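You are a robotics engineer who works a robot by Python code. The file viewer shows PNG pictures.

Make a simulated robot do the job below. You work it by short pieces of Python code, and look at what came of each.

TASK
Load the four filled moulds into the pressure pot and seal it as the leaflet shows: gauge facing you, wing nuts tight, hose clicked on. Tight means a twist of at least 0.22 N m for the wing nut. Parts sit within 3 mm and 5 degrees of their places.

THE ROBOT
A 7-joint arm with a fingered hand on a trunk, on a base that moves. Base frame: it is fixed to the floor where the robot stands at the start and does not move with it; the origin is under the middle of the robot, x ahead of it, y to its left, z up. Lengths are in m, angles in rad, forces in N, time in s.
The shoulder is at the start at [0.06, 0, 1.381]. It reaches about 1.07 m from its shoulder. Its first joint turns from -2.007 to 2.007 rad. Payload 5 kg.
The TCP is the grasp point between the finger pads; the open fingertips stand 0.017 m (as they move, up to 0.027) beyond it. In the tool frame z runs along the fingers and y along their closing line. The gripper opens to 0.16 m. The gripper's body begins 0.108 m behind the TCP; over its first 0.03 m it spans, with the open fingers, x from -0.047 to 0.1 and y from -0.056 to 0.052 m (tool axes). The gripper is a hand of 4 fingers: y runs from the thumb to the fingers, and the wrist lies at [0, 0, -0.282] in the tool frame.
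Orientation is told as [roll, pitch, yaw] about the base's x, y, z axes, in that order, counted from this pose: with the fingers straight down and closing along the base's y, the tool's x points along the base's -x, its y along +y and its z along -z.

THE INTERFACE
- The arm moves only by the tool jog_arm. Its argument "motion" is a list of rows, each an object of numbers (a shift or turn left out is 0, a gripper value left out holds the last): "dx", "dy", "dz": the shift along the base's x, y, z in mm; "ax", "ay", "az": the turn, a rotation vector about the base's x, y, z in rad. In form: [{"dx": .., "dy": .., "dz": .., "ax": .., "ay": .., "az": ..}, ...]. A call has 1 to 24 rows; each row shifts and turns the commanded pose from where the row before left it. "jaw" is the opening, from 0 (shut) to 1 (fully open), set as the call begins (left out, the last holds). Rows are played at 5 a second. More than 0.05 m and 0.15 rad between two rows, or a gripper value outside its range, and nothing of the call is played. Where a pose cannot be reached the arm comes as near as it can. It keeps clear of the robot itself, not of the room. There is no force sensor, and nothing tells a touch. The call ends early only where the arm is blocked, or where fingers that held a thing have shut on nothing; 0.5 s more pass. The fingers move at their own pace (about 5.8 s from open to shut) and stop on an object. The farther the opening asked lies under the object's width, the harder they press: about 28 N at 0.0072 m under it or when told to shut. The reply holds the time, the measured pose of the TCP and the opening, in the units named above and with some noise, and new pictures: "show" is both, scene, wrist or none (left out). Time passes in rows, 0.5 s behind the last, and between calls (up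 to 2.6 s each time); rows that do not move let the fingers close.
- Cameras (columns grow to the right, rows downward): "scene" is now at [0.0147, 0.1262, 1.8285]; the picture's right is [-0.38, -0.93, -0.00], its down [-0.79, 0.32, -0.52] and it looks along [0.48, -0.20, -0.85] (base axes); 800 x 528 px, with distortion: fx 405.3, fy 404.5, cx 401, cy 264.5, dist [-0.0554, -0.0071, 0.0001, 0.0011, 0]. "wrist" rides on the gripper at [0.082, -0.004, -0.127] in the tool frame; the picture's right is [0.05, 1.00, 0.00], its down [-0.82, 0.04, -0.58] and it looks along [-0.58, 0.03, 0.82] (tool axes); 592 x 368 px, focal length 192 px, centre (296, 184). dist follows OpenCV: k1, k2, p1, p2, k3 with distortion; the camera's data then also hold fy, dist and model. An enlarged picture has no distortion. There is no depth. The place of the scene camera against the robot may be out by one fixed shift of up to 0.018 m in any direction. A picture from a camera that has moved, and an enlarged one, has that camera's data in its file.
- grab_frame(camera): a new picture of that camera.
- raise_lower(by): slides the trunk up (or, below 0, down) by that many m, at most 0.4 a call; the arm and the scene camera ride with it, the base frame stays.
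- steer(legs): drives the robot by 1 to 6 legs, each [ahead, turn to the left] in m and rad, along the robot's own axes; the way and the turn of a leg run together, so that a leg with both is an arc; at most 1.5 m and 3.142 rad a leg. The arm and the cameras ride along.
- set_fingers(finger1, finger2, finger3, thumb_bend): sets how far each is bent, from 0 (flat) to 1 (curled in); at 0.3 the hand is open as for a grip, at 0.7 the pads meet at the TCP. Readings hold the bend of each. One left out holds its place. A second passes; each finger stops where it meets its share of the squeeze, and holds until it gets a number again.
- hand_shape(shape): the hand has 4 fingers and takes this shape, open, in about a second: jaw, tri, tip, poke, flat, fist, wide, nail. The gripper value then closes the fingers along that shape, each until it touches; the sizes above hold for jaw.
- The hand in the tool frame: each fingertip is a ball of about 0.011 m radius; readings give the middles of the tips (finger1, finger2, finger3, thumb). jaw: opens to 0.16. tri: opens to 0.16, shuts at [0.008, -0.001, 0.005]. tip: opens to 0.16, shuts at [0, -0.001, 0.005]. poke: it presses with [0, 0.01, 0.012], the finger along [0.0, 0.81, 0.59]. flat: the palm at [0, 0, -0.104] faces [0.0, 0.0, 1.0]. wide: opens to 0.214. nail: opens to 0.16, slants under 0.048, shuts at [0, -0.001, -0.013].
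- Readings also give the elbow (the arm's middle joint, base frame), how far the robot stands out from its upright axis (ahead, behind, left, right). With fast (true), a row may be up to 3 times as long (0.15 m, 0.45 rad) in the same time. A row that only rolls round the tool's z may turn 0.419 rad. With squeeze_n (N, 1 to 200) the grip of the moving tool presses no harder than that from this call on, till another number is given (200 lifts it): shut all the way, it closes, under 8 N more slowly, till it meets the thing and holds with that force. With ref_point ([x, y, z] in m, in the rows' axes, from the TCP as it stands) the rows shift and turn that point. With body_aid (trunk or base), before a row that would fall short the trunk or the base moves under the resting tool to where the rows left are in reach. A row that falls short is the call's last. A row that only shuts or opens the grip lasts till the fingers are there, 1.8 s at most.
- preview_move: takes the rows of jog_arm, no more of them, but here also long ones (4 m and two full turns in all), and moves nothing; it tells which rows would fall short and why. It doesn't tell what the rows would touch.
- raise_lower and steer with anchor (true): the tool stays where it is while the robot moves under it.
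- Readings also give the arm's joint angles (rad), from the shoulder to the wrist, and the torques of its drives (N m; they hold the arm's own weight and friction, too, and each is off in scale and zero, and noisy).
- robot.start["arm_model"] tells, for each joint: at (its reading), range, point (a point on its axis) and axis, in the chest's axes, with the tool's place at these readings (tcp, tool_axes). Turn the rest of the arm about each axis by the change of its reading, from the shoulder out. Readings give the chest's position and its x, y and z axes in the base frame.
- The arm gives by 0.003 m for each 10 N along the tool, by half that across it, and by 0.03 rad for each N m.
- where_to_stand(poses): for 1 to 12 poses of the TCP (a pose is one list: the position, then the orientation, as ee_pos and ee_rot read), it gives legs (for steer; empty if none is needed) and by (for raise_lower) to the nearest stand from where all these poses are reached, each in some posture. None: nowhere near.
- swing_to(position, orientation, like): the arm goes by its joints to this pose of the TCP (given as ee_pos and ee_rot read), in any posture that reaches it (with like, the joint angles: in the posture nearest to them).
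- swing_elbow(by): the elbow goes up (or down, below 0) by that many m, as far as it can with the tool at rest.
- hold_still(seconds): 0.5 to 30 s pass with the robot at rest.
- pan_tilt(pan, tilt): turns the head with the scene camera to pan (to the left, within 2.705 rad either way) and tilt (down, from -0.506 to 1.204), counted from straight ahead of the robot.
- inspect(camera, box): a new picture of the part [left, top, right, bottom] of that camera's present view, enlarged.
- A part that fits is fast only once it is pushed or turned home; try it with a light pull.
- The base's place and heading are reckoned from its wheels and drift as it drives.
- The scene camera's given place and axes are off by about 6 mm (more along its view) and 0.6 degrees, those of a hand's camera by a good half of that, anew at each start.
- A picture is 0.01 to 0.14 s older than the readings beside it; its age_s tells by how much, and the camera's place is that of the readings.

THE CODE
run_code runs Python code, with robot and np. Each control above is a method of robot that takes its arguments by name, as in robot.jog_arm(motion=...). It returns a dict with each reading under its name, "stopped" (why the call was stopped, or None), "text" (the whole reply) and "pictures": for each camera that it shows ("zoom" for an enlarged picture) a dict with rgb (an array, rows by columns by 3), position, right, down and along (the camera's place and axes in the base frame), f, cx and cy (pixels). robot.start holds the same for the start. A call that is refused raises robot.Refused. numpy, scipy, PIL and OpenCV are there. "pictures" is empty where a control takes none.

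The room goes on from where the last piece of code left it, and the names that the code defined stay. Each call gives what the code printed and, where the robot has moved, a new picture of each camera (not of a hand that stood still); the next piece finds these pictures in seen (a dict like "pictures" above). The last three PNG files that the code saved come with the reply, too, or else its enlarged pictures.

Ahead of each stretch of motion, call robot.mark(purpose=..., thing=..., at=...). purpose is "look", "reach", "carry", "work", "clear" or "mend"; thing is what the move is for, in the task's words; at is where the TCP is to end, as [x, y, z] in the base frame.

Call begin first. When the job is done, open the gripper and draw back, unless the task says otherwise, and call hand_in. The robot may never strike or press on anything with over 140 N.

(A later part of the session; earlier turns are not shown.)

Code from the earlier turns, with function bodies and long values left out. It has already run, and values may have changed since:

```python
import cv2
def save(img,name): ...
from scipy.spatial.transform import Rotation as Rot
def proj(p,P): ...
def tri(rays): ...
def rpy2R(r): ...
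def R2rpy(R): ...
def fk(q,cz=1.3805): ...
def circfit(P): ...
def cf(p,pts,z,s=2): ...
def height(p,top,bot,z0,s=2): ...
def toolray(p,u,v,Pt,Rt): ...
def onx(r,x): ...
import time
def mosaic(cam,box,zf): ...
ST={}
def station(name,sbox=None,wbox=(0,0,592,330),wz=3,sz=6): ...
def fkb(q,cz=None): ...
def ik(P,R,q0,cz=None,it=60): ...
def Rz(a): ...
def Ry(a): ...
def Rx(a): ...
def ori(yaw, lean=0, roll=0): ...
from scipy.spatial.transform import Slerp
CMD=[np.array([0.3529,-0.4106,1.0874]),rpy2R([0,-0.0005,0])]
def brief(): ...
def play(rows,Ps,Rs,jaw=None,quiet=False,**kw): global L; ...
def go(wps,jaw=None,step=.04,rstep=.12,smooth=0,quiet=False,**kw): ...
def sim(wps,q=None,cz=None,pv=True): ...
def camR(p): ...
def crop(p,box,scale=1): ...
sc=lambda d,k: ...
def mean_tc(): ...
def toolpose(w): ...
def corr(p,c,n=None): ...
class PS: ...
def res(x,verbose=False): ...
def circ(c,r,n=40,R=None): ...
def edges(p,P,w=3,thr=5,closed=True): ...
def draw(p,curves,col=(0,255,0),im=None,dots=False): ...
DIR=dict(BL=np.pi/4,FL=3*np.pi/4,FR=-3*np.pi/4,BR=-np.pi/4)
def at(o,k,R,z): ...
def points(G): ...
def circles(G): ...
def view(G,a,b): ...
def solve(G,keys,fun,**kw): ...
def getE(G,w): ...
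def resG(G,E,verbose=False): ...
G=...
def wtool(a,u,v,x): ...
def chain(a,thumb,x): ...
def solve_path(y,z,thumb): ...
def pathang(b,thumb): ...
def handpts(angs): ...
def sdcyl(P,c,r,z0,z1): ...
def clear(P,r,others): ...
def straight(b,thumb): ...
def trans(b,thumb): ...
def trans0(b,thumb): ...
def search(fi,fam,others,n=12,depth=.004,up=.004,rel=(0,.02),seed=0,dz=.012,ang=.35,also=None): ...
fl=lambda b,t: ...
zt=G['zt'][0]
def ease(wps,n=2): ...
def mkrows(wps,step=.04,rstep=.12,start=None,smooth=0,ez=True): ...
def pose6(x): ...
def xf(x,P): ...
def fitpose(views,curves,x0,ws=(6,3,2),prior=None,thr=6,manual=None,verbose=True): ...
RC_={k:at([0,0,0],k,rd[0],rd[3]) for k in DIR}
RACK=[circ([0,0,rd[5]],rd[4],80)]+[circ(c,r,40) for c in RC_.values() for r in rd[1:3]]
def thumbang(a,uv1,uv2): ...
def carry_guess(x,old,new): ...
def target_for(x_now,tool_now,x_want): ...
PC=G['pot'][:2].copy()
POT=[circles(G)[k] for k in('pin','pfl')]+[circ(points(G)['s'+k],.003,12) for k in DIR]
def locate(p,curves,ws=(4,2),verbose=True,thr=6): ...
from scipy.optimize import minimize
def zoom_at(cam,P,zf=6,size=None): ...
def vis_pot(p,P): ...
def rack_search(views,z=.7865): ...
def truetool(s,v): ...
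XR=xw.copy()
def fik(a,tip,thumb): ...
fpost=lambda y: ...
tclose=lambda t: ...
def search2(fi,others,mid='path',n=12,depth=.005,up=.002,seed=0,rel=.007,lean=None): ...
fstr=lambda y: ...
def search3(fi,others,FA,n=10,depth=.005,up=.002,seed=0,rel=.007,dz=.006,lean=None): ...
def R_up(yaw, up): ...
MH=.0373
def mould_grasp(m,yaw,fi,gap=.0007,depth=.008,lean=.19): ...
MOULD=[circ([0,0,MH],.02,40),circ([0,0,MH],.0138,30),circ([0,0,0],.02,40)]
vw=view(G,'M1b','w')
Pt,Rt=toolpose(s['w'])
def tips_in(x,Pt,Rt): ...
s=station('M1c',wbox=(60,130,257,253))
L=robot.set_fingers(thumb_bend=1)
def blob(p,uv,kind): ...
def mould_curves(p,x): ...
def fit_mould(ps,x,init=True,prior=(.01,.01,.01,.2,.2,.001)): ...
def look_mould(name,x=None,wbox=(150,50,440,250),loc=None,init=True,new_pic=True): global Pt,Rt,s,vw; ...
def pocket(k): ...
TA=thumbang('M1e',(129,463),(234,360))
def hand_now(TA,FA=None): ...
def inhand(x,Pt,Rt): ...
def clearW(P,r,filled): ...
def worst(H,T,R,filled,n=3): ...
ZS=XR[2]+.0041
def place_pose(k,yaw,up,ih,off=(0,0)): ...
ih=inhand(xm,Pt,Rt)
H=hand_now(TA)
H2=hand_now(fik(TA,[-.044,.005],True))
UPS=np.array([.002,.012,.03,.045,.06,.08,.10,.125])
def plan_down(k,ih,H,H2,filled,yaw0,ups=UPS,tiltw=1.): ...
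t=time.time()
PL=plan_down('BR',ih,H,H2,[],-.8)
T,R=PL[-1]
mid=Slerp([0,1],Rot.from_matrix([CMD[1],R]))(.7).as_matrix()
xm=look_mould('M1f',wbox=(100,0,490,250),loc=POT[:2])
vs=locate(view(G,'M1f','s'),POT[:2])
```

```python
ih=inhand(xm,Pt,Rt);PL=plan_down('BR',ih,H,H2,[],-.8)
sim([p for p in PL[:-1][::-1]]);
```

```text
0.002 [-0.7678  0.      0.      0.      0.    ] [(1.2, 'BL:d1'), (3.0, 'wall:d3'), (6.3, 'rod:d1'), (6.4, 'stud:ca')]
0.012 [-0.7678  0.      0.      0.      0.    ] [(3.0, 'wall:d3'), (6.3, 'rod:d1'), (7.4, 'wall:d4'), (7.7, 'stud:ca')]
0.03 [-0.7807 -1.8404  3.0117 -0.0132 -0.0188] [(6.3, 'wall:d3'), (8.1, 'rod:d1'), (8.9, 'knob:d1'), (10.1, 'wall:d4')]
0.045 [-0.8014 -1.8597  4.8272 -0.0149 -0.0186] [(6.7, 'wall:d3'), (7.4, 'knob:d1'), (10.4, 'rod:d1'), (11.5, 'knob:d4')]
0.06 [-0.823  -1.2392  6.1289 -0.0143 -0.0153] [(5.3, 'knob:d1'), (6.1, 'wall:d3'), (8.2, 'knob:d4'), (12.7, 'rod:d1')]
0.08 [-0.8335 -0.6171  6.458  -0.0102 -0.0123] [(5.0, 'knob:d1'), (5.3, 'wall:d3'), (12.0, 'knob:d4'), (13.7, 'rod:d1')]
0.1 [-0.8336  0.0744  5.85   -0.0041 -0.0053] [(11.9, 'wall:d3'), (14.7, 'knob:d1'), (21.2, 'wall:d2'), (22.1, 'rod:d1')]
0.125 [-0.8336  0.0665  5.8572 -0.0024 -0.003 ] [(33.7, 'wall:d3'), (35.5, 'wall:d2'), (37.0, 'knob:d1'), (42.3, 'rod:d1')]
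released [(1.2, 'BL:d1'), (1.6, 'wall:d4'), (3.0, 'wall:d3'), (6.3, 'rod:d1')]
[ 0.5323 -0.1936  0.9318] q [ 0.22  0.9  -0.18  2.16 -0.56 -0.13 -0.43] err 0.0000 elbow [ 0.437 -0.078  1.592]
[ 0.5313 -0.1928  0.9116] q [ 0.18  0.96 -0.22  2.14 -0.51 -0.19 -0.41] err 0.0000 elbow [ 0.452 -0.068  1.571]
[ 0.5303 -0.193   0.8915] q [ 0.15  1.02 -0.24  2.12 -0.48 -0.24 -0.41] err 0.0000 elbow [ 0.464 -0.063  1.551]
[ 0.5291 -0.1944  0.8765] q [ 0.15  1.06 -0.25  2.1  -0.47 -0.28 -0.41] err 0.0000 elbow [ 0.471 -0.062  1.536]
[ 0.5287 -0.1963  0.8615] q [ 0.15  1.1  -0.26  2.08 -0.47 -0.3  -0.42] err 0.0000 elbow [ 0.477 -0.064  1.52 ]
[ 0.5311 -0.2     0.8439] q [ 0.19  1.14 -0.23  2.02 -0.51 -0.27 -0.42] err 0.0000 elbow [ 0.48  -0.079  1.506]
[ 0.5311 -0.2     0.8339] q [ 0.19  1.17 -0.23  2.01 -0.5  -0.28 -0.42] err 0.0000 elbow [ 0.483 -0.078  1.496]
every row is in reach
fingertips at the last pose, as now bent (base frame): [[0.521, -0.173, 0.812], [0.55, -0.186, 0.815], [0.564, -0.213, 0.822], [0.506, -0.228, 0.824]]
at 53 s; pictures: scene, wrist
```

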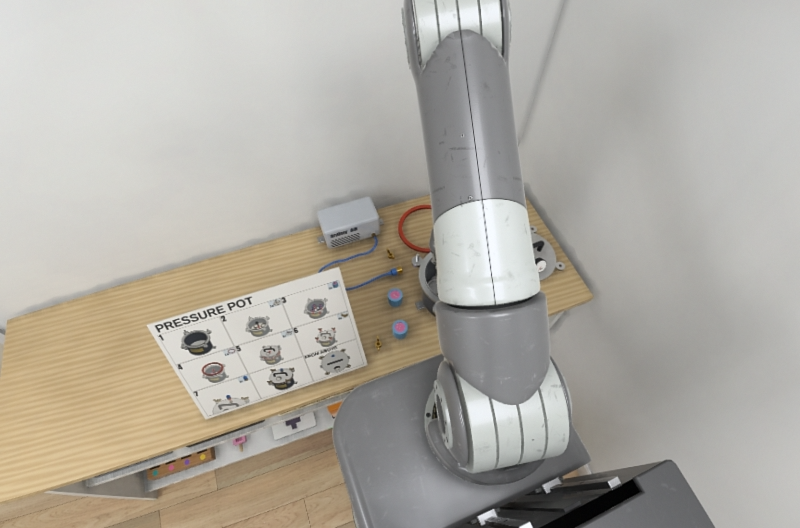

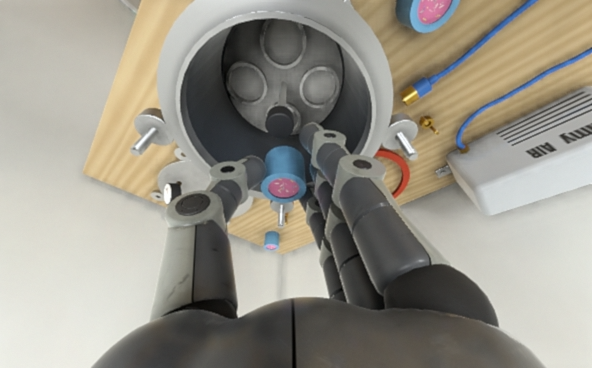

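```python
go(PL[2:-2][::-1]+[PL[1]+(.005,)],step=.007)
def look_deep(name,k):
    global s,vw,Pt,Rt,xm
    s=station(name,wbox=(60,0,530,300));vw=locate(view(G,name,'w'),POT,ws=(10,5,2));new=truetool(s,vw);xm=carry_guess(xm,(Pt,Rt),new);Pt,Rt=new
    print('err',Pt-CMD[0],Rot.from_matrix(Rt@CMD[1].T).as_rotvec(),'mould off',xm[:3]-[*pocket(k),ZS],xm[3:5]);print(worst(H,Pt,Rt,FILLED,4))
    save(draw(vw,[xf(XR,c) for c in RACK[1::2]+[circ([0,0,.102],.0127)]]+POT,dots=True,im=draw(vw,[xf(xm,c) for c in MOULD],(255,255,0),dots=True)),'a.png')
FILLED=[]
look_deep('M1g','BR')
```

```text
t 56.2 stop None pos [0.5322, -0.1997, 0.8433] rot [0.009, -0.193, -0.768] w 0.0438 | cmd [ 0.5311 -0.2     0.8439] [ 0.0165 -0.1941 -0.7694]
  q [0.187, 1.145, -0.229, 2.025, -0.51, -0.267, -0.426] tau [0.55, -24.81, -2.37, -0.08, 0.4, -0.31, 0.25] elbow [0.4824, -0.0766, 1.5062] chest 1.3805
  tips [[0.0298, 0.0128, 0.0171], [-0.0005, 0.0227, 0.0204], [-0.0298, 0.0134, 0.018], [-0.0001, -0.0377, 0.0088]] [0.64, 0.58, 0.63, 0.36]
loc [ 0.      0.      0.0012  0.0003 -0.0029  0.0002] 103 80
err [ 0.0004  0.0015 -0.0006] [-0.0029  0.0031  0.0024] mould off [0.0003 0.0014 0.0115] [-0.0029  0.0031]
[(3.3, 'wall:d3'), (6.7, 'stud:ca'), (7.6, 'rod:d1'), (9.1, 'wall:d4')]
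at 56 s; pictures: scene, wrist, a.png
```

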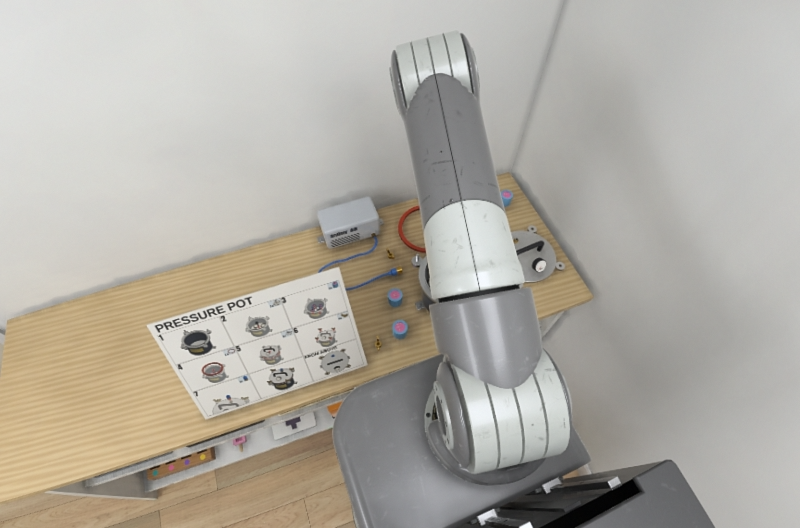

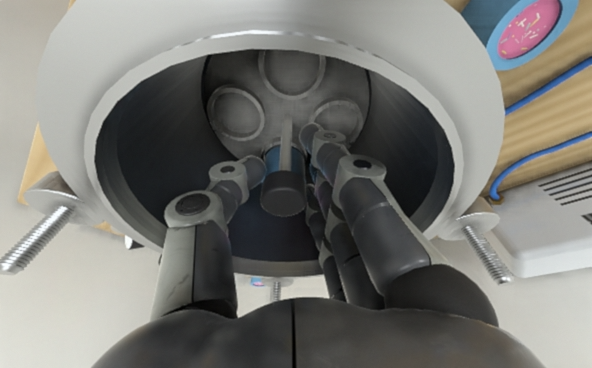

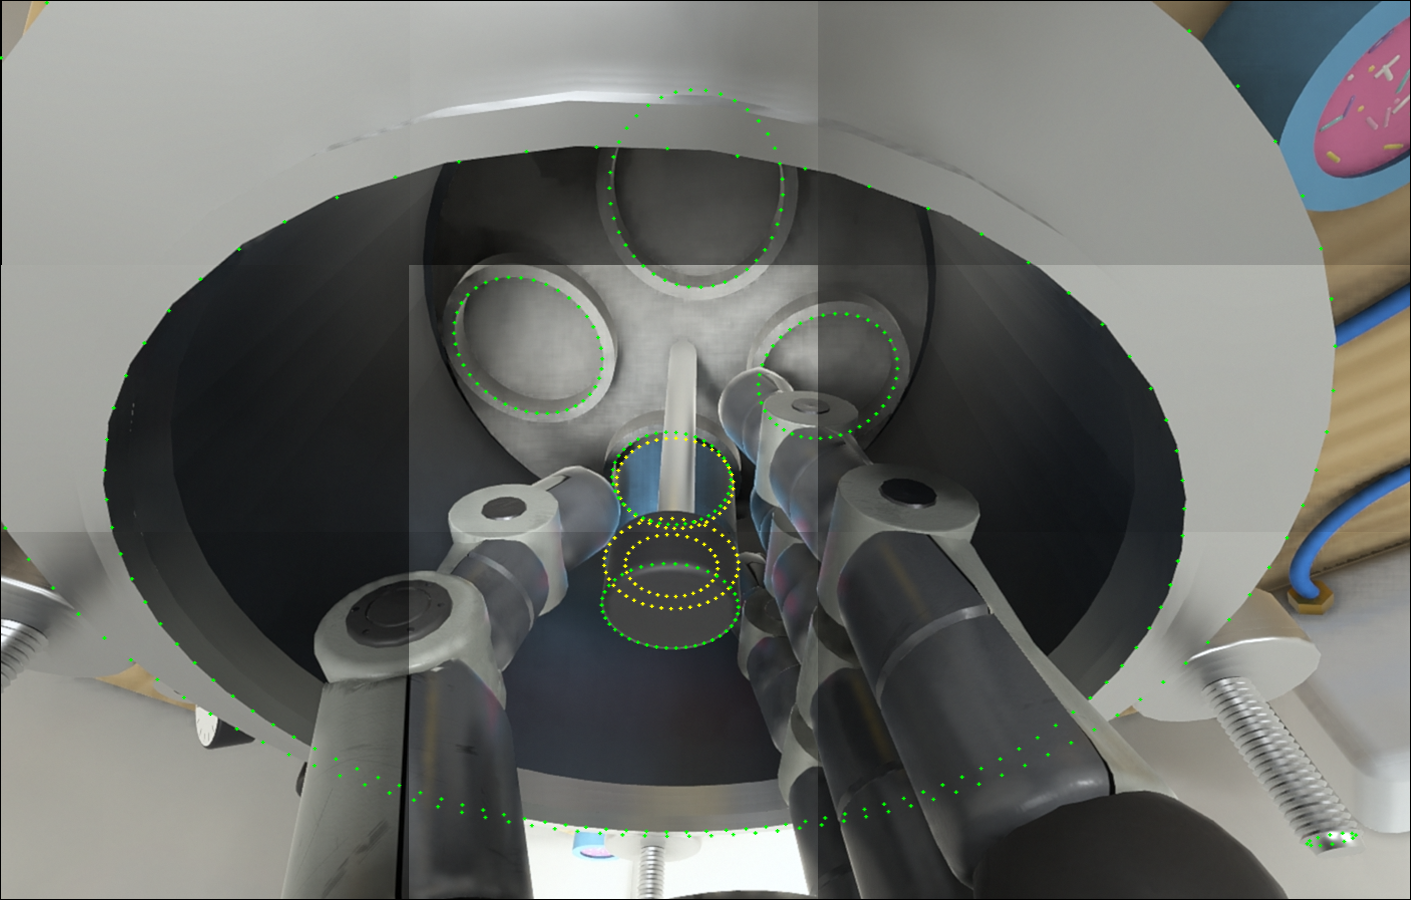

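```python
def rel_rack(k,ws=(3,2)):
    global XRv
    XRv=fitpose([vw],RACK[1:]+[circ([0,0,.1015],.0127)],XR,ws=ws,prior=[.003,.003,.002,.005,.005,.03],thr=2.5);t_,R_=pose6(XRv)
    off=xm[:3]-xf(XRv,[*RC_[k][:2],.0041]);print('off vs rack',off,'rack-pot',XRv[:2]-PC);return off
off=rel_rack('BR')
go([(CMD[0]-off+[0,0,.0095],None,.0012)])
look_deep('M1h','BR');off=rel_rack('BR')
z=zoom_at('wrist',xm[:3]);save(cv2.resize(z['rgb'],None,fx=2,fy=2),'b.png')
```

```text
fit [ 0.507  -0.1878  0.7868  0.0034  0.0013 -0.0419] n 257 inl 177 sd [0.     0.     0.0001 0.0006 0.0011 0.0006]
off vs rack [0.0003 0.0011 0.0114] rack-pot [-0.0005  0.0008]
t 56.9 stop None pos [0.5301, -0.2013, 0.8414] rot [0.009, -0.193, -0.768] w 0.0438 | cmd [ 0.5308 -0.2011  0.842 ] [ 0.0165 -0.1941 -0.7694]
  q [0.188, 1.15, -0.23, 2.021, -0.51, -0.269, -0.428] tau [0.16, -24.86, -1.39, 0.32, 0.42, -0.49, 0.14] elbow [0.4802, -0.0746, 1.5021] chest 1.3805
  tips [[0.0298, 0.0128, 0.0171], [-0.0005, 0.0227, 0.0204], [-0.0298, 0.0134, 0.018], [-0.0001, -0.0377, 0.0088]] [0.64, 0.58, 0.63, 0.36]
loc [ 0.0002 -0.0002  0.0001  0.0011 -0.0016  0.0002] 103 75
err [ 0.0004  0.0014 -0.0001] [-0.0033  0.003   0.0023] mould off [0.     0.0002 0.01  ] [-0.0033  0.003 ]
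[(3.1, 'wall:d3'), (6.5, 'rod:d1'), (6.6, 'stud:ca'), (7.8, 'wall:d4')]
fit [ 0.5071 -0.1879  0.7867  0.0039  0.0006 -0.0416] n 265 inl 196 sd [0.     0.     0.0001 0.0006 0.0008 0.0005]
off vs rack [-0.0001 -0.0001  0.01  ] rack-pot [-0.0004  0.0008]
at 57 s; pictures: scene, wrist, a.png, b.png
```

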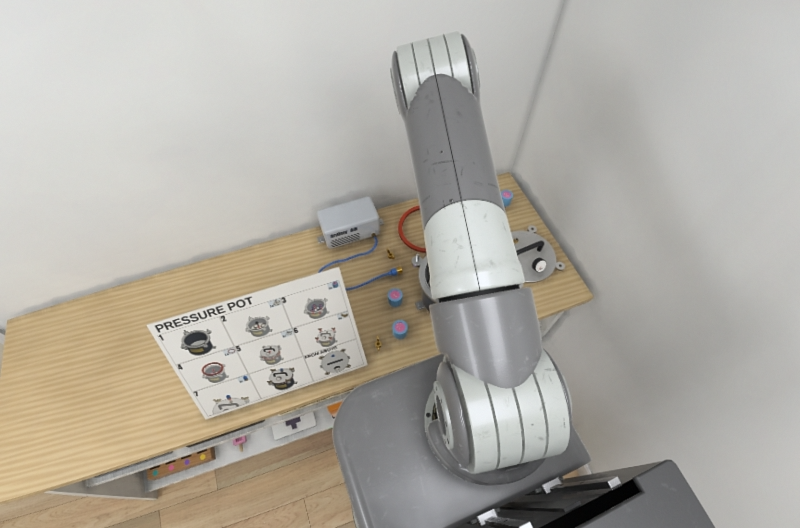

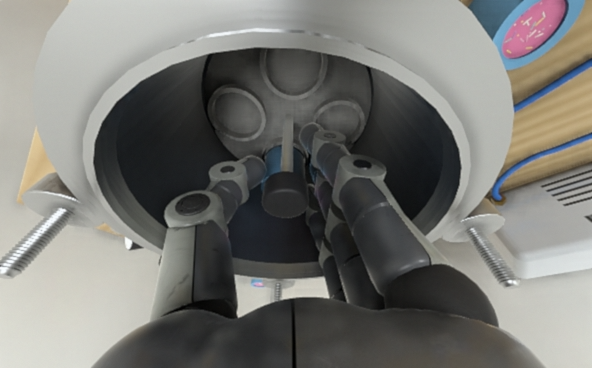

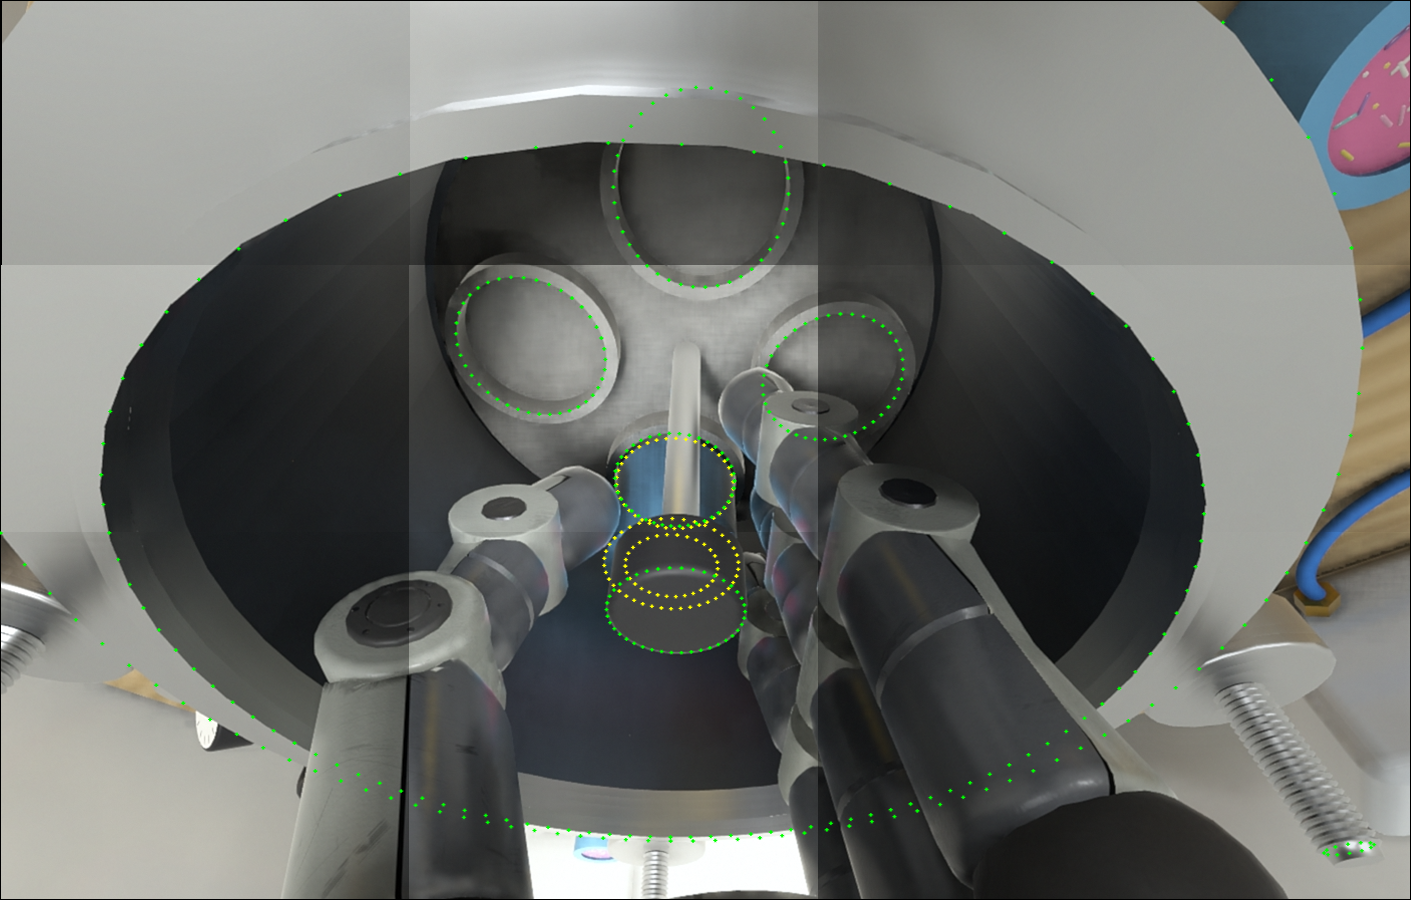

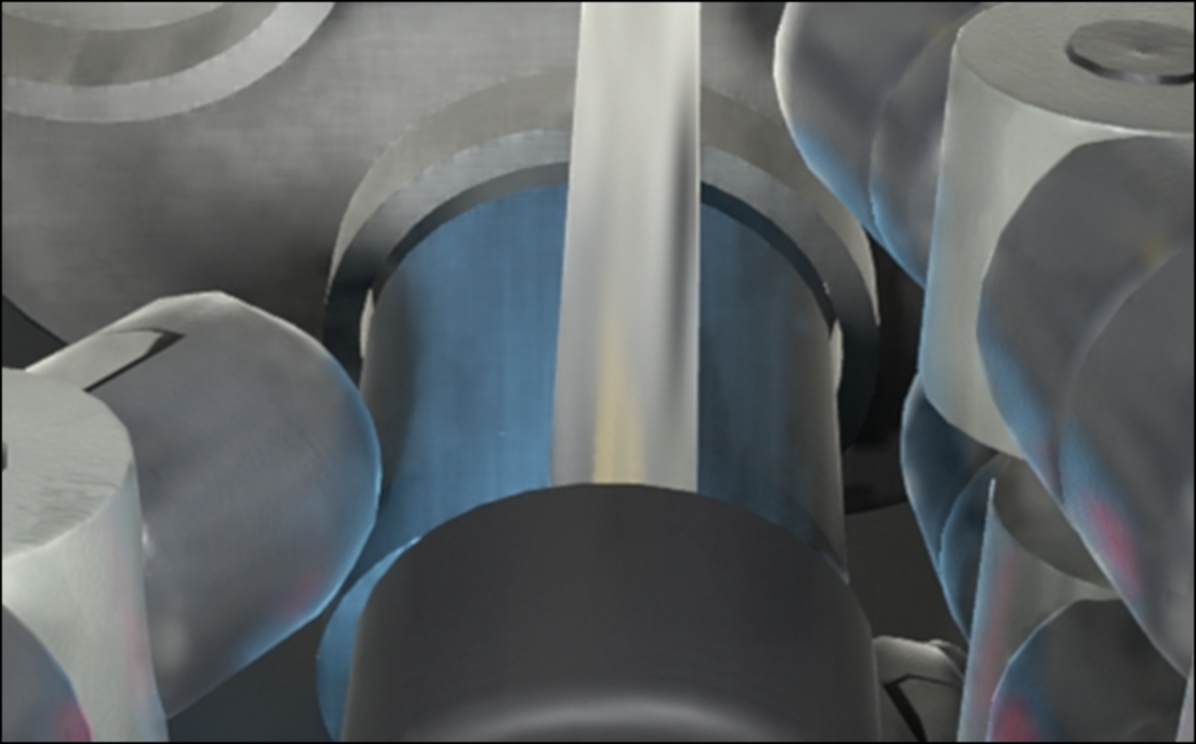

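```python
go([(CMD[0]-off+[0,0,.0015],None,.002)])
look_deep('M1i','BR');off=rel_rack('BR')
z=zoom_at('wrist',xm[:3]);save(cv2.resize(z['rgb'],None,fx=2,fy=2),'b.png')
```

```text
t 58.2 stop None pos [0.5327, -0.2016, 0.8332] rot [0.009, -0.193, -0.768] w 0.0438 | cmd [ 0.5309 -0.201   0.8335] [ 0.0165 -0.1941 -0.7694]
  q [0.188, 1.173, -0.229, 2.0, -0.504, -0.272, -0.426] tau [-0.58, -25.33, -1.64, 0.23, 0.56, -0.36, 0.19] elbow [0.4846, -0.0782, 1.4936] chest 1.3805
  tips [[0.0298, 0.0128, 0.0171], [-0.0005, 0.0227, 0.0204], [-0.0298, 0.0134, 0.018], [-0.0001, -0.0377, 0.0088]] [0.64, 0.58, 0.63, 0.36]
loc [-0.0012 -0.0001  0.0001 -0.0005 -0.003  -0.0001] 96 65
err [ 0.0017  0.0004 -0.0002] [-0.0038  0.0024  0.0013] mould off [ 0.0014 -0.0007  0.0014] [-0.0038  0.0024]
[(0.5, 'BL:d1'), (1.4, 'wall:d3'), (6.2, 'BL:d2'), (6.9, 'rod:d1')]
fit [ 0.5072 -0.1879  0.7867  0.0037 -0.0002 -0.0425] n 257 inl 185 sd [0.     0.     0.0001 0.0007 0.0007 0.0005]
off vs rack [ 0.0013 -0.0009  0.0014] rack-pot [-0.0003  0.0007]
at 58 s; pictures: scene, wrist, a.png, b.png
```

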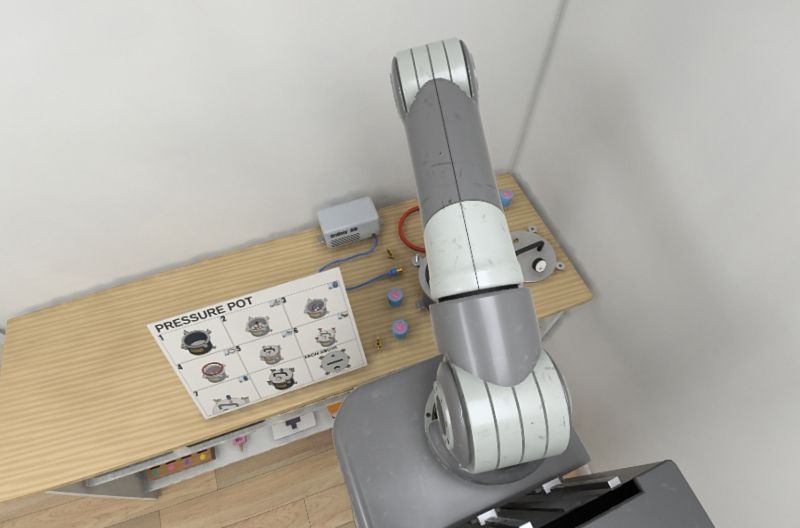

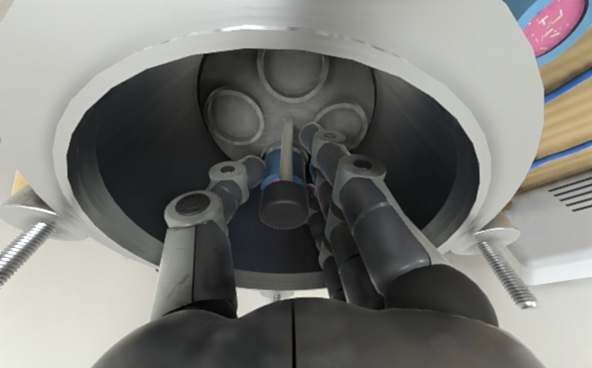

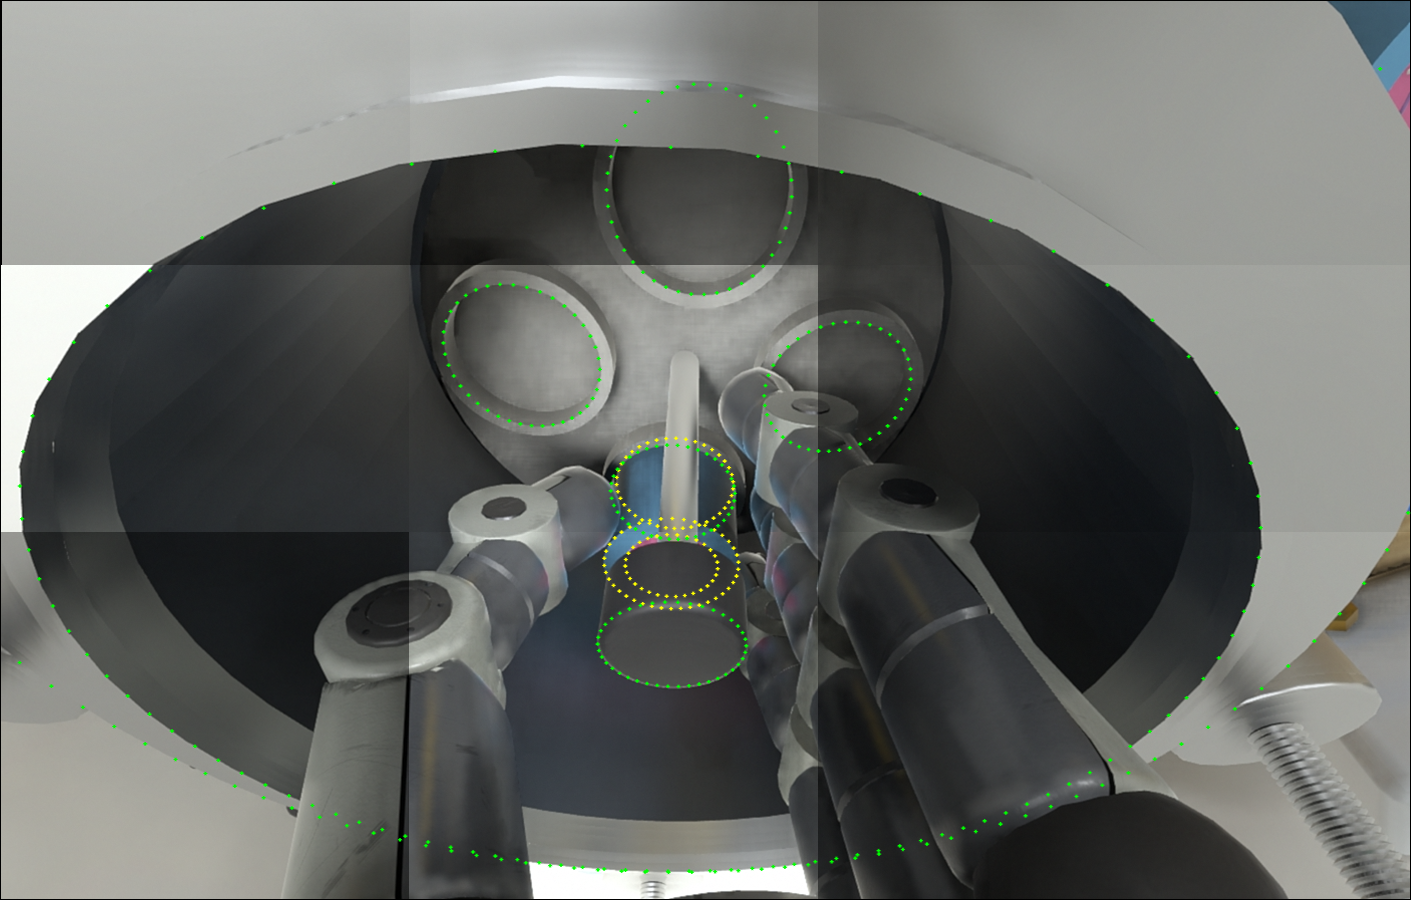

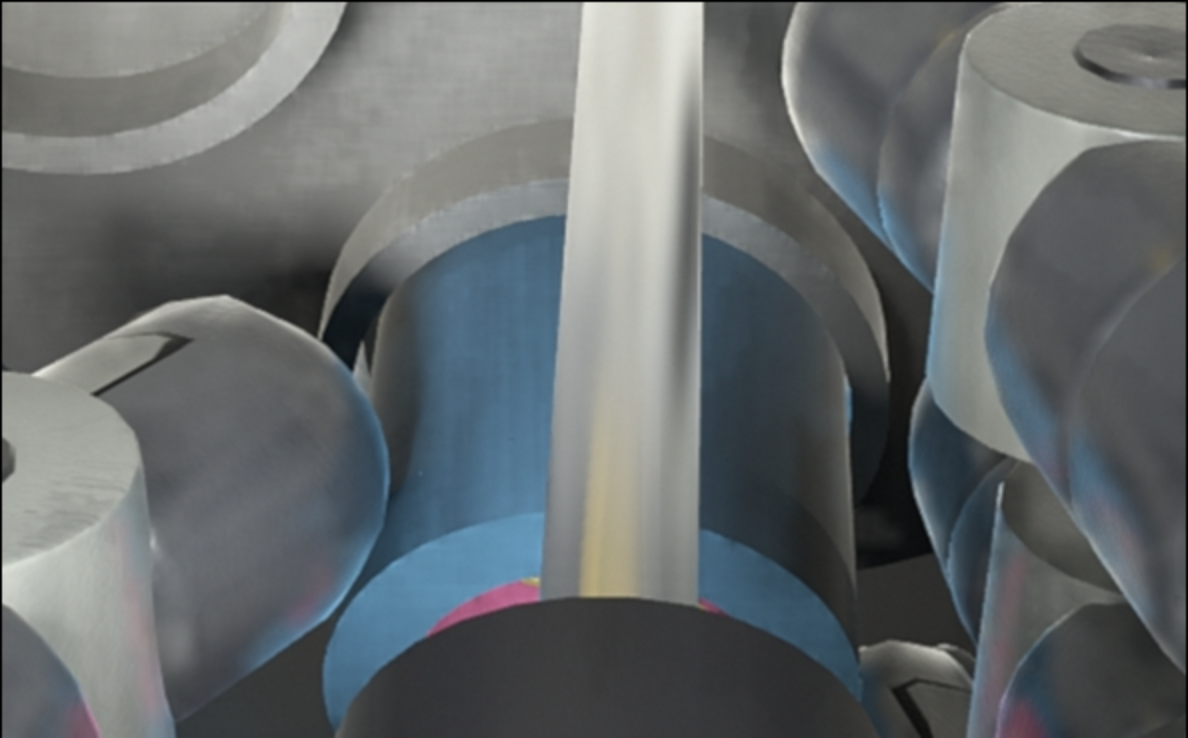

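```python
robot.mark(purpose='clear',thing='mould',at=PL[-1][0].tolist())
L=robot.set_fingers(thumb_bend=.5);brief()
z=zoom_at('wrist',xm[:3],3);save(cv2.resize(z['rgb'],None,fx=2,fy=2),'b.png')
```

```text
t 59.1 stop None pos [0.5329, -0.2015, 0.8333] rot [0.011, -0.194, -0.767] w 0.0465 | cmd [ 0.5309 -0.201   0.8335] [ 0.0165 -0.1941 -0.7694]
  q [0.188, 1.173, -0.229, 2.0, -0.504, -0.274, -0.426] tau [-0.26, -25.2, -2.19, 0.39, 0.49, -0.29, 0.16] elbow [0.4846, -0.0782, 1.4936] chest 1.3805
  tips [[0.0298, 0.0128, 0.0171], [-0.0005, 0.0227, 0.0204], [-0.0297, 0.0117, 0.0177], [0.0002, -0.0412, 0.0106]] [0.64, 0.58, 0.64, 0.36]
at 59 s; pictures: scene, wrist, b.png
```

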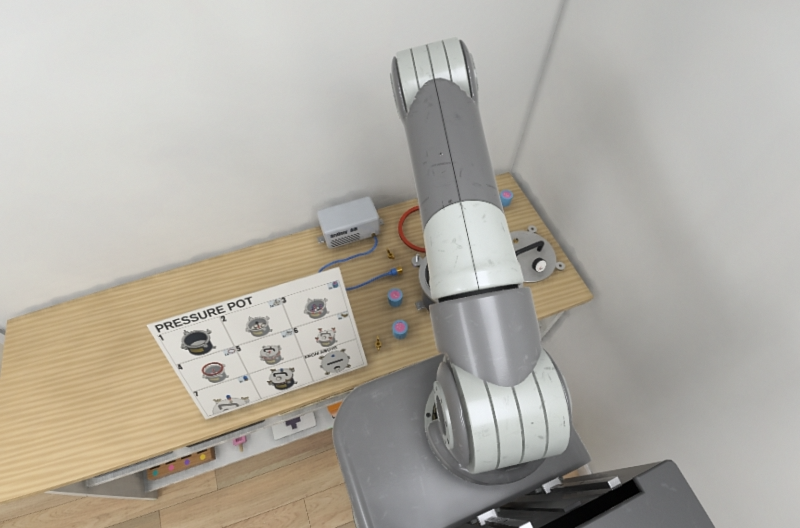

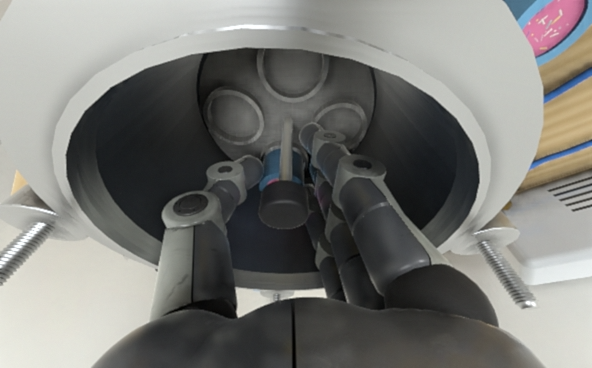

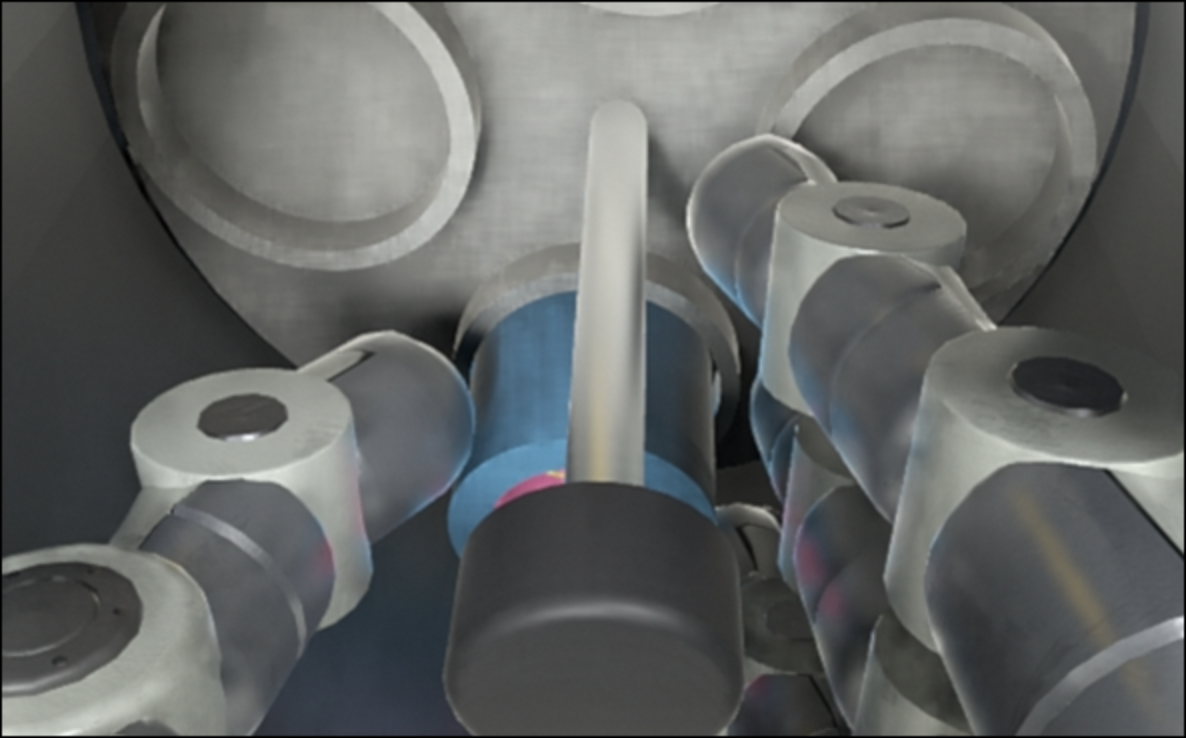

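```python
L=robot.hold_still(seconds=.8);brief()
z=zoom_at('wrist',xm[:3],3);save(cv2.resize(z['rgb'],None,fx=2,fy=2),'b.png')
```

```text
t 59.9 stop None pos [0.5328, -0.2015, 0.8334] rot [0.011, -0.194, -0.767] w 0.0477 | cmd [ 0.5309 -0.201   0.8335] [ 0.0165 -0.1941 -0.7694]
  q [0.188, 1.173, -0.229, 2.0, -0.504, -0.274, -0.426] tau [-0.55, -25.2, -2.25, 0.39, 0.56, -0.26, 0.27] elbow [0.4846, -0.0782, 1.4936] chest 1.3805
  tips [[0.0298, 0.0128, 0.0171], [-0.0005, 0.0227, 0.0204], [-0.03, 0.0114, 0.0173], [0.0003, -0.0433, 0.0101]] [0.64, 0.58, 0.65, 0.36]
at 60 s; pictures: scene, wrist, b.png
```

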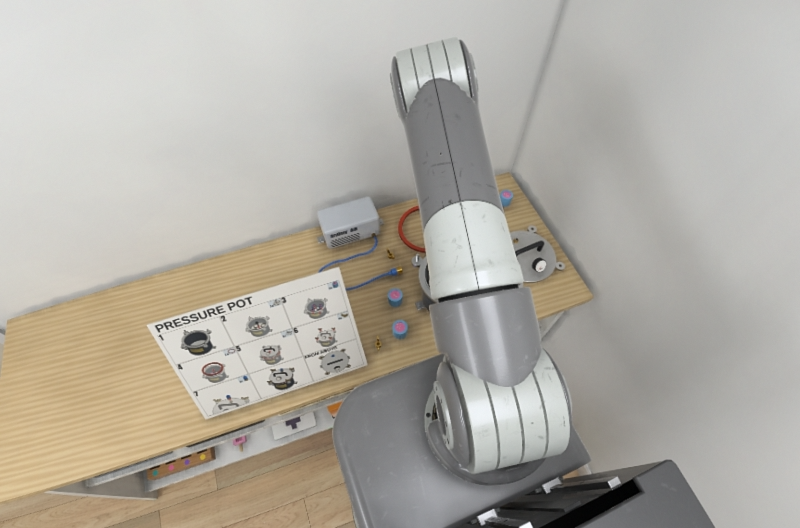

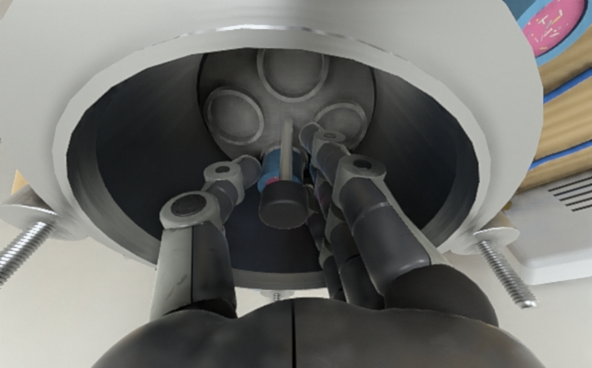

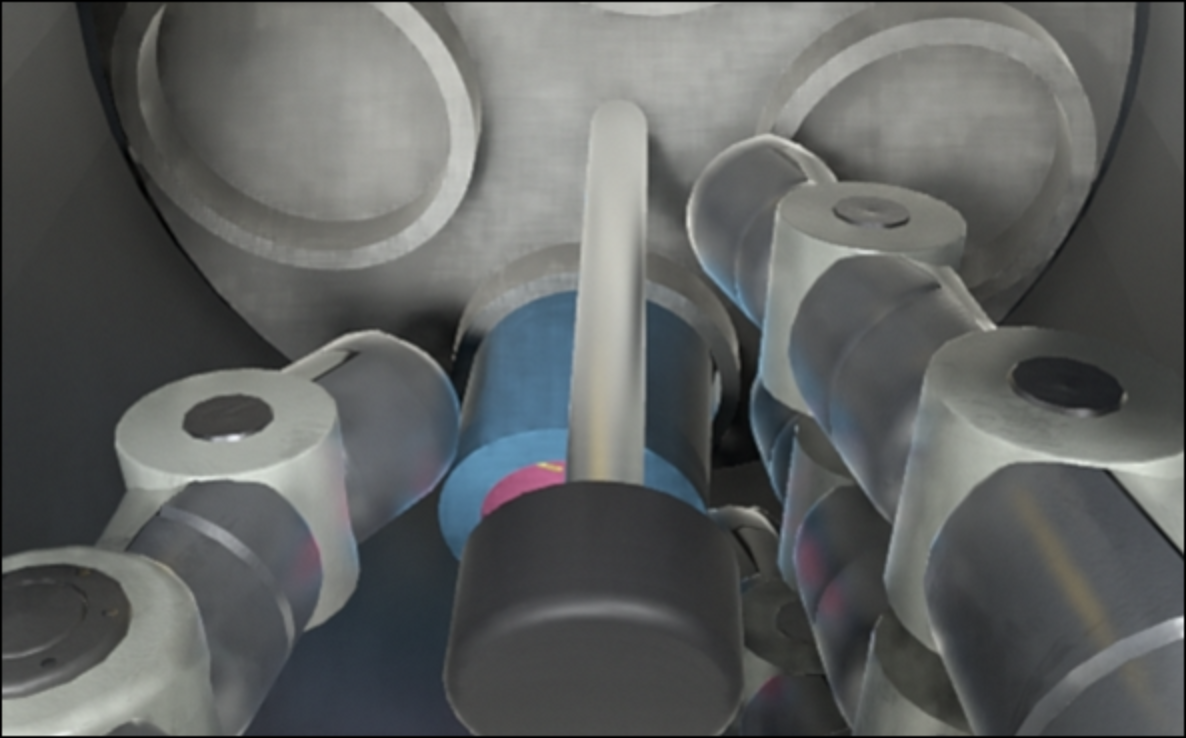

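```python
L=robot.set_fingers(thumb_bend=.46);brief()
d=np.array([0,.002,0])
go([(CMD[0]+d+[0,0,.002],None),(PL[1][0]+d,PL[1][1],.005)]+PL[2:],step=.011)
s=station('M1j',wbox=(100,0,490,250));vw=locate(view(G,'M1j','w'),POT[:2]);Pt,Rt=truetool(s,vw)
XR=fitpose([vw],RACK[1:],rack_search([vw]),ws=(2,2),prior=[.01,.01,.001,.002,.002,.05],thr=2.5);print(XR[:2]-PC)
save(draw(vw,[xf(XR,c) for c in RACK[1::2]]+[xf([*pocket('BR'),ZS,0,0,0],MOULD[0])],dots=True),'a.png')
```

```text
t 61.2 stop None pos [0.5328, -0.2015, 0.8334] rot [0.011, -0.194, -0.767] w 0.0516 | cmd [ 0.5309 -0.201   0.8335] [ 0.0165 -0.1941 -0.7694]
  q [0.188, 1.173, -0.229, 2.0, -0.504, -0.274, -0.426] tau [-0.19, -24.92, -2.05, 0.57, 0.52, -0.27, 0.24] elbow [0.4846, -0.0782, 1.4936] chest 1.3805
  tips [[0.0298, 0.0128, 0.0171], [-0.0005, 0.0227, 0.0204], [-0.03, 0.0114, 0.0173], [0.0003, -0.0473, 0.0102]] [0.64, 0.58, 0.65, 0.36]
t 65.2 stop None pos [0.5336, -0.1946, 0.9573] rot [0.014, -0.204, -0.839] w 0.0643 | cmd [ 0.5324 -0.1937  0.9568] [ 0.0172 -0.1979 -0.8353]
  q [0.237, 0.826, -0.164, 2.189, -0.586, -0.073, -0.449] tau [0.93, -23.61, 0.42, -1.03, 0.33, -0.23, 0.23] elbow [0.4215, -0.0775, 1.6161] chest 1.3805
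  tips [[0.0298, 0.0128, 0.0171], [-0.0005, 0.0227, 0.0204], [-0.03, 0.0114, 0.0173], [0.0002, -0.0596, 0.0031]] [0.64, 0.58, 0.65, 0.4]
loc [ 0.0003  0.0002  0.0002 -0.0002 -0.0008  0.0002] 139 128
fit [ 0.507  -0.188   0.7864  0.0007  0.0011 -0.0416] n 270 inl 233 sd [0.     0.     0.0001 0.0017 0.0019 0.0006]
[-0.0005  0.0007]
at 65 s; pictures: scene, wrist, a.png
```

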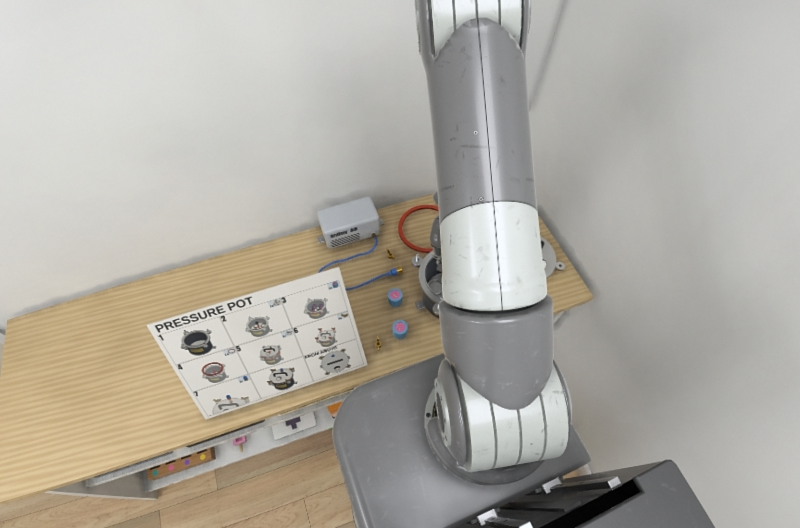

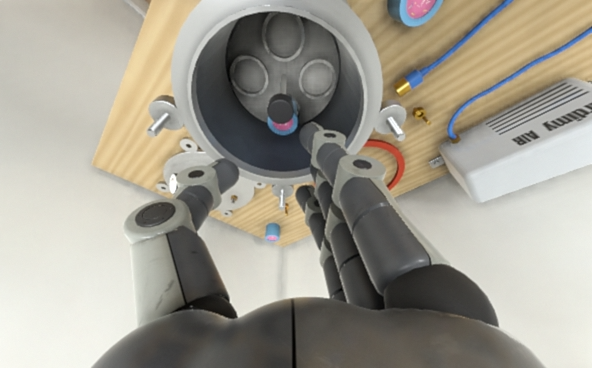

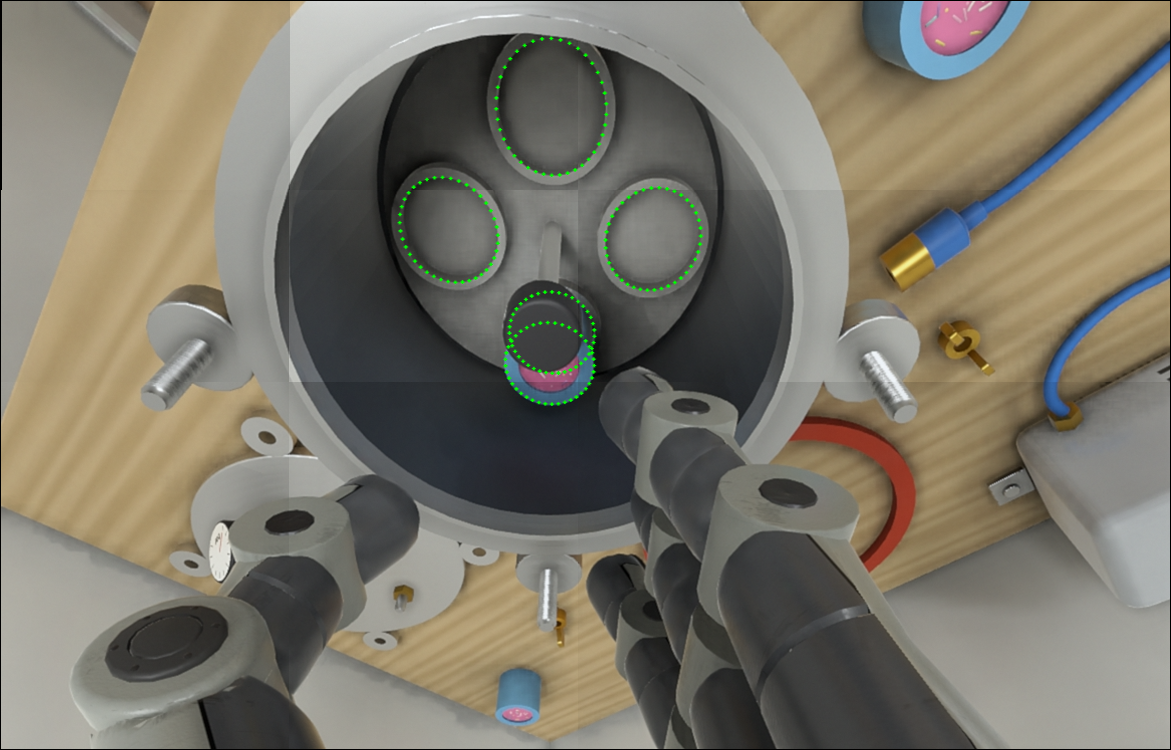

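```python
FILLED=['BR']
T,R,u=mould_grasp(G['m2'],-.9,2,gap=0,depth=.0075);print(T,R2rpy(R),u)
wps=[(CMD[0]+[.015,-.015,.035],None),(T+u*.008+[0,0,.17],R)]
q=sim(wps);print(ik(T,R,q,1.26))
```

```text
[ 0.7547 -0.4795  0.8215] [-0.0408 -0.1912 -0.8961] [0.9875 0.1573 0.    ]
[ 0.5474 -0.2087  0.9918] q [ 0.38  0.74 -0.04  2.16 -0.67  0.08 -0.52] err 0.0000 elbow [ 0.388 -0.11   1.64 ]
[ 0.7626 -0.4782  0.9915] q [ 0.71  1.39  0.29  0.69 -0.76  1.1  -1.4 ] err 0.0000 elbow [ 0.422 -0.243  1.414]
every row is in reach
fingertips at the last pose, as now bent (base frame): [[0.756, -0.451, 0.969], [0.783, -0.468, 0.971], [0.792, -0.497, 0.98], [0.716, -0.516, 0.991]]
(array([ 0.7093,  1.4699,  0.2905,  0.6522, -0.7563,  1.0431, -1.3778]), np.float64(1.639581603670248e-06))
at 65 s; pictures: scene, wrist
```

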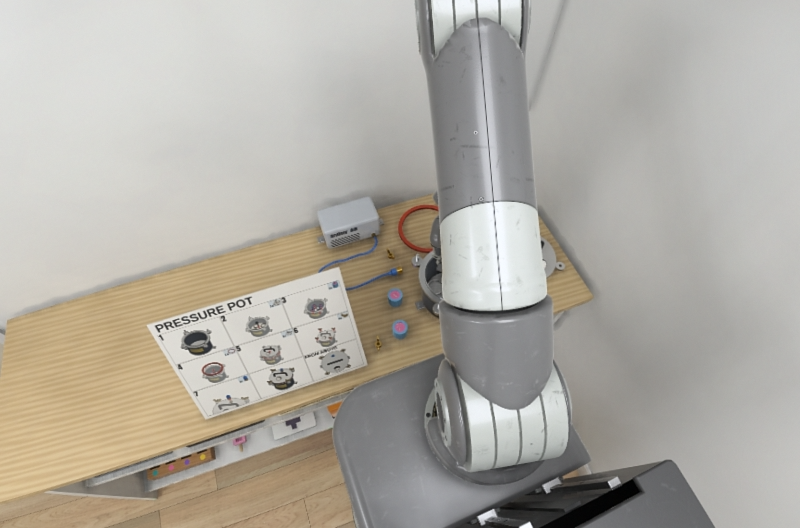

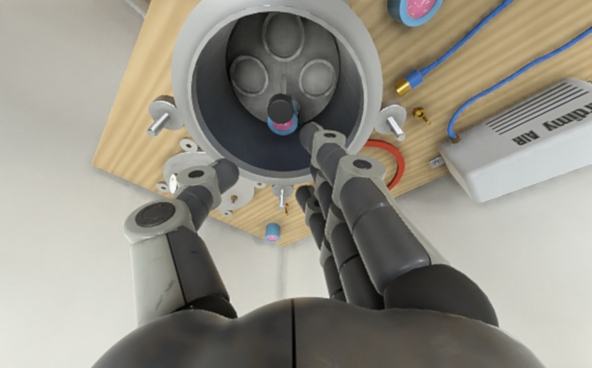

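```python
robot.mark(purpose='reach',thing='mould',at=T.tolist())
L=robot.set_fingers(thumb_bend=0)
go(wps,step=.035,smooth=1,squeeze_n=10)
L=robot.raise_lower(by=-.12);CMD[0]=CMD[0]+[0,0,-.12];brief()
print(robot.preview_move(motion=[{'dx':0}])['text'],CMD[0]+np.array(L['fingertips'])@CMD[1].T)
xm=look_mould('M2a',[*G['m2'],zt,0,0,0],wbox=(100,0,490,250))
```

```text
t 69.7 stop None pos [0.7625, -0.4803, 0.9913] rot [-0.043, -0.192, -0.899] w 0.1041 | cmd [ 0.7626 -0.4782  0.9915] [-0.0408 -0.1912 -0.8961]
  q [0.7, 1.382, 0.264, 0.693, -0.726, 1.093, -1.401] tau [0.21, -36.68, 5.46, -9.24, 0.11, -0.49, 0.18] elbow [0.4259, -0.242, 1.4125] chest 1.3805
  tips [[0.0298, 0.0128, 0.0171], [-0.0005, 0.0227, 0.0204], [-0.03, 0.0114, 0.0173], [0.0, -0.1019, -0.0018]] [0.64, 0.58, 0.65, 0.34]
t 71.7 stop None pos [0.762, -0.4794, 0.8712] rot [-0.043, -0.194, -0.899] w 0.1228 | cmd [ 0.7626 -0.4782  0.8715] [-0.0408 -0.1912 -0.8961]
  q [0.705, 1.382, 0.284, 0.696, -0.75, 1.091, -1.391] tau [-0.5, -35.92, 6.2, -9.75, 0.06, -0.6, 0.25] elbow [0.423, -0.2441, 1.2949] chest 1.2617
  tips [[0.0298, 0.0128, 0.0171], [-0.0005, 0.0227, 0.0204], [-0.03, 0.0114, 0.0173], [-0.0009, -0.1191, -0.0134]] [0.64, 0.58, 0.65, 0.28]
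every row is in reach
fingertips at the last pose, as now bent (base frame): [[0.755, -0.452, 0.849], [0.782, -0.469, 0.851], [0.791, -0.499, 0.86], [0.668, -0.551, 0.889]] [[ 0.7559 -0.4505  0.8486]
 [ 0.7825 -0.4681  0.8507]
 [ 0.7914 -0.4972  0.8598]
 [ 0.6685 -0.5502  0.8896]]
fit [ 0.7532 -0.5039  0.7797 -0.005  -0.0001 -0.    ] n 122 inl 117 sd [0.0001 0.0001 0.0002 0.0021 0.002  0.001 ]
tips r,ang,z [[0.0536, 86.0, 0.0689], [0.0466, 50.0, 0.0709], [0.0393, 10.0, 0.0799], [0.0961, -151.0, 0.1097]]
err [ 0.0006  0.0004 -0.0002] top in tool [-0.0034 -0.0215  0.057 ] axis [-0.1867 -0.0386 -0.9817]
at 72 s; pictures: scene, wrist, a.png
```

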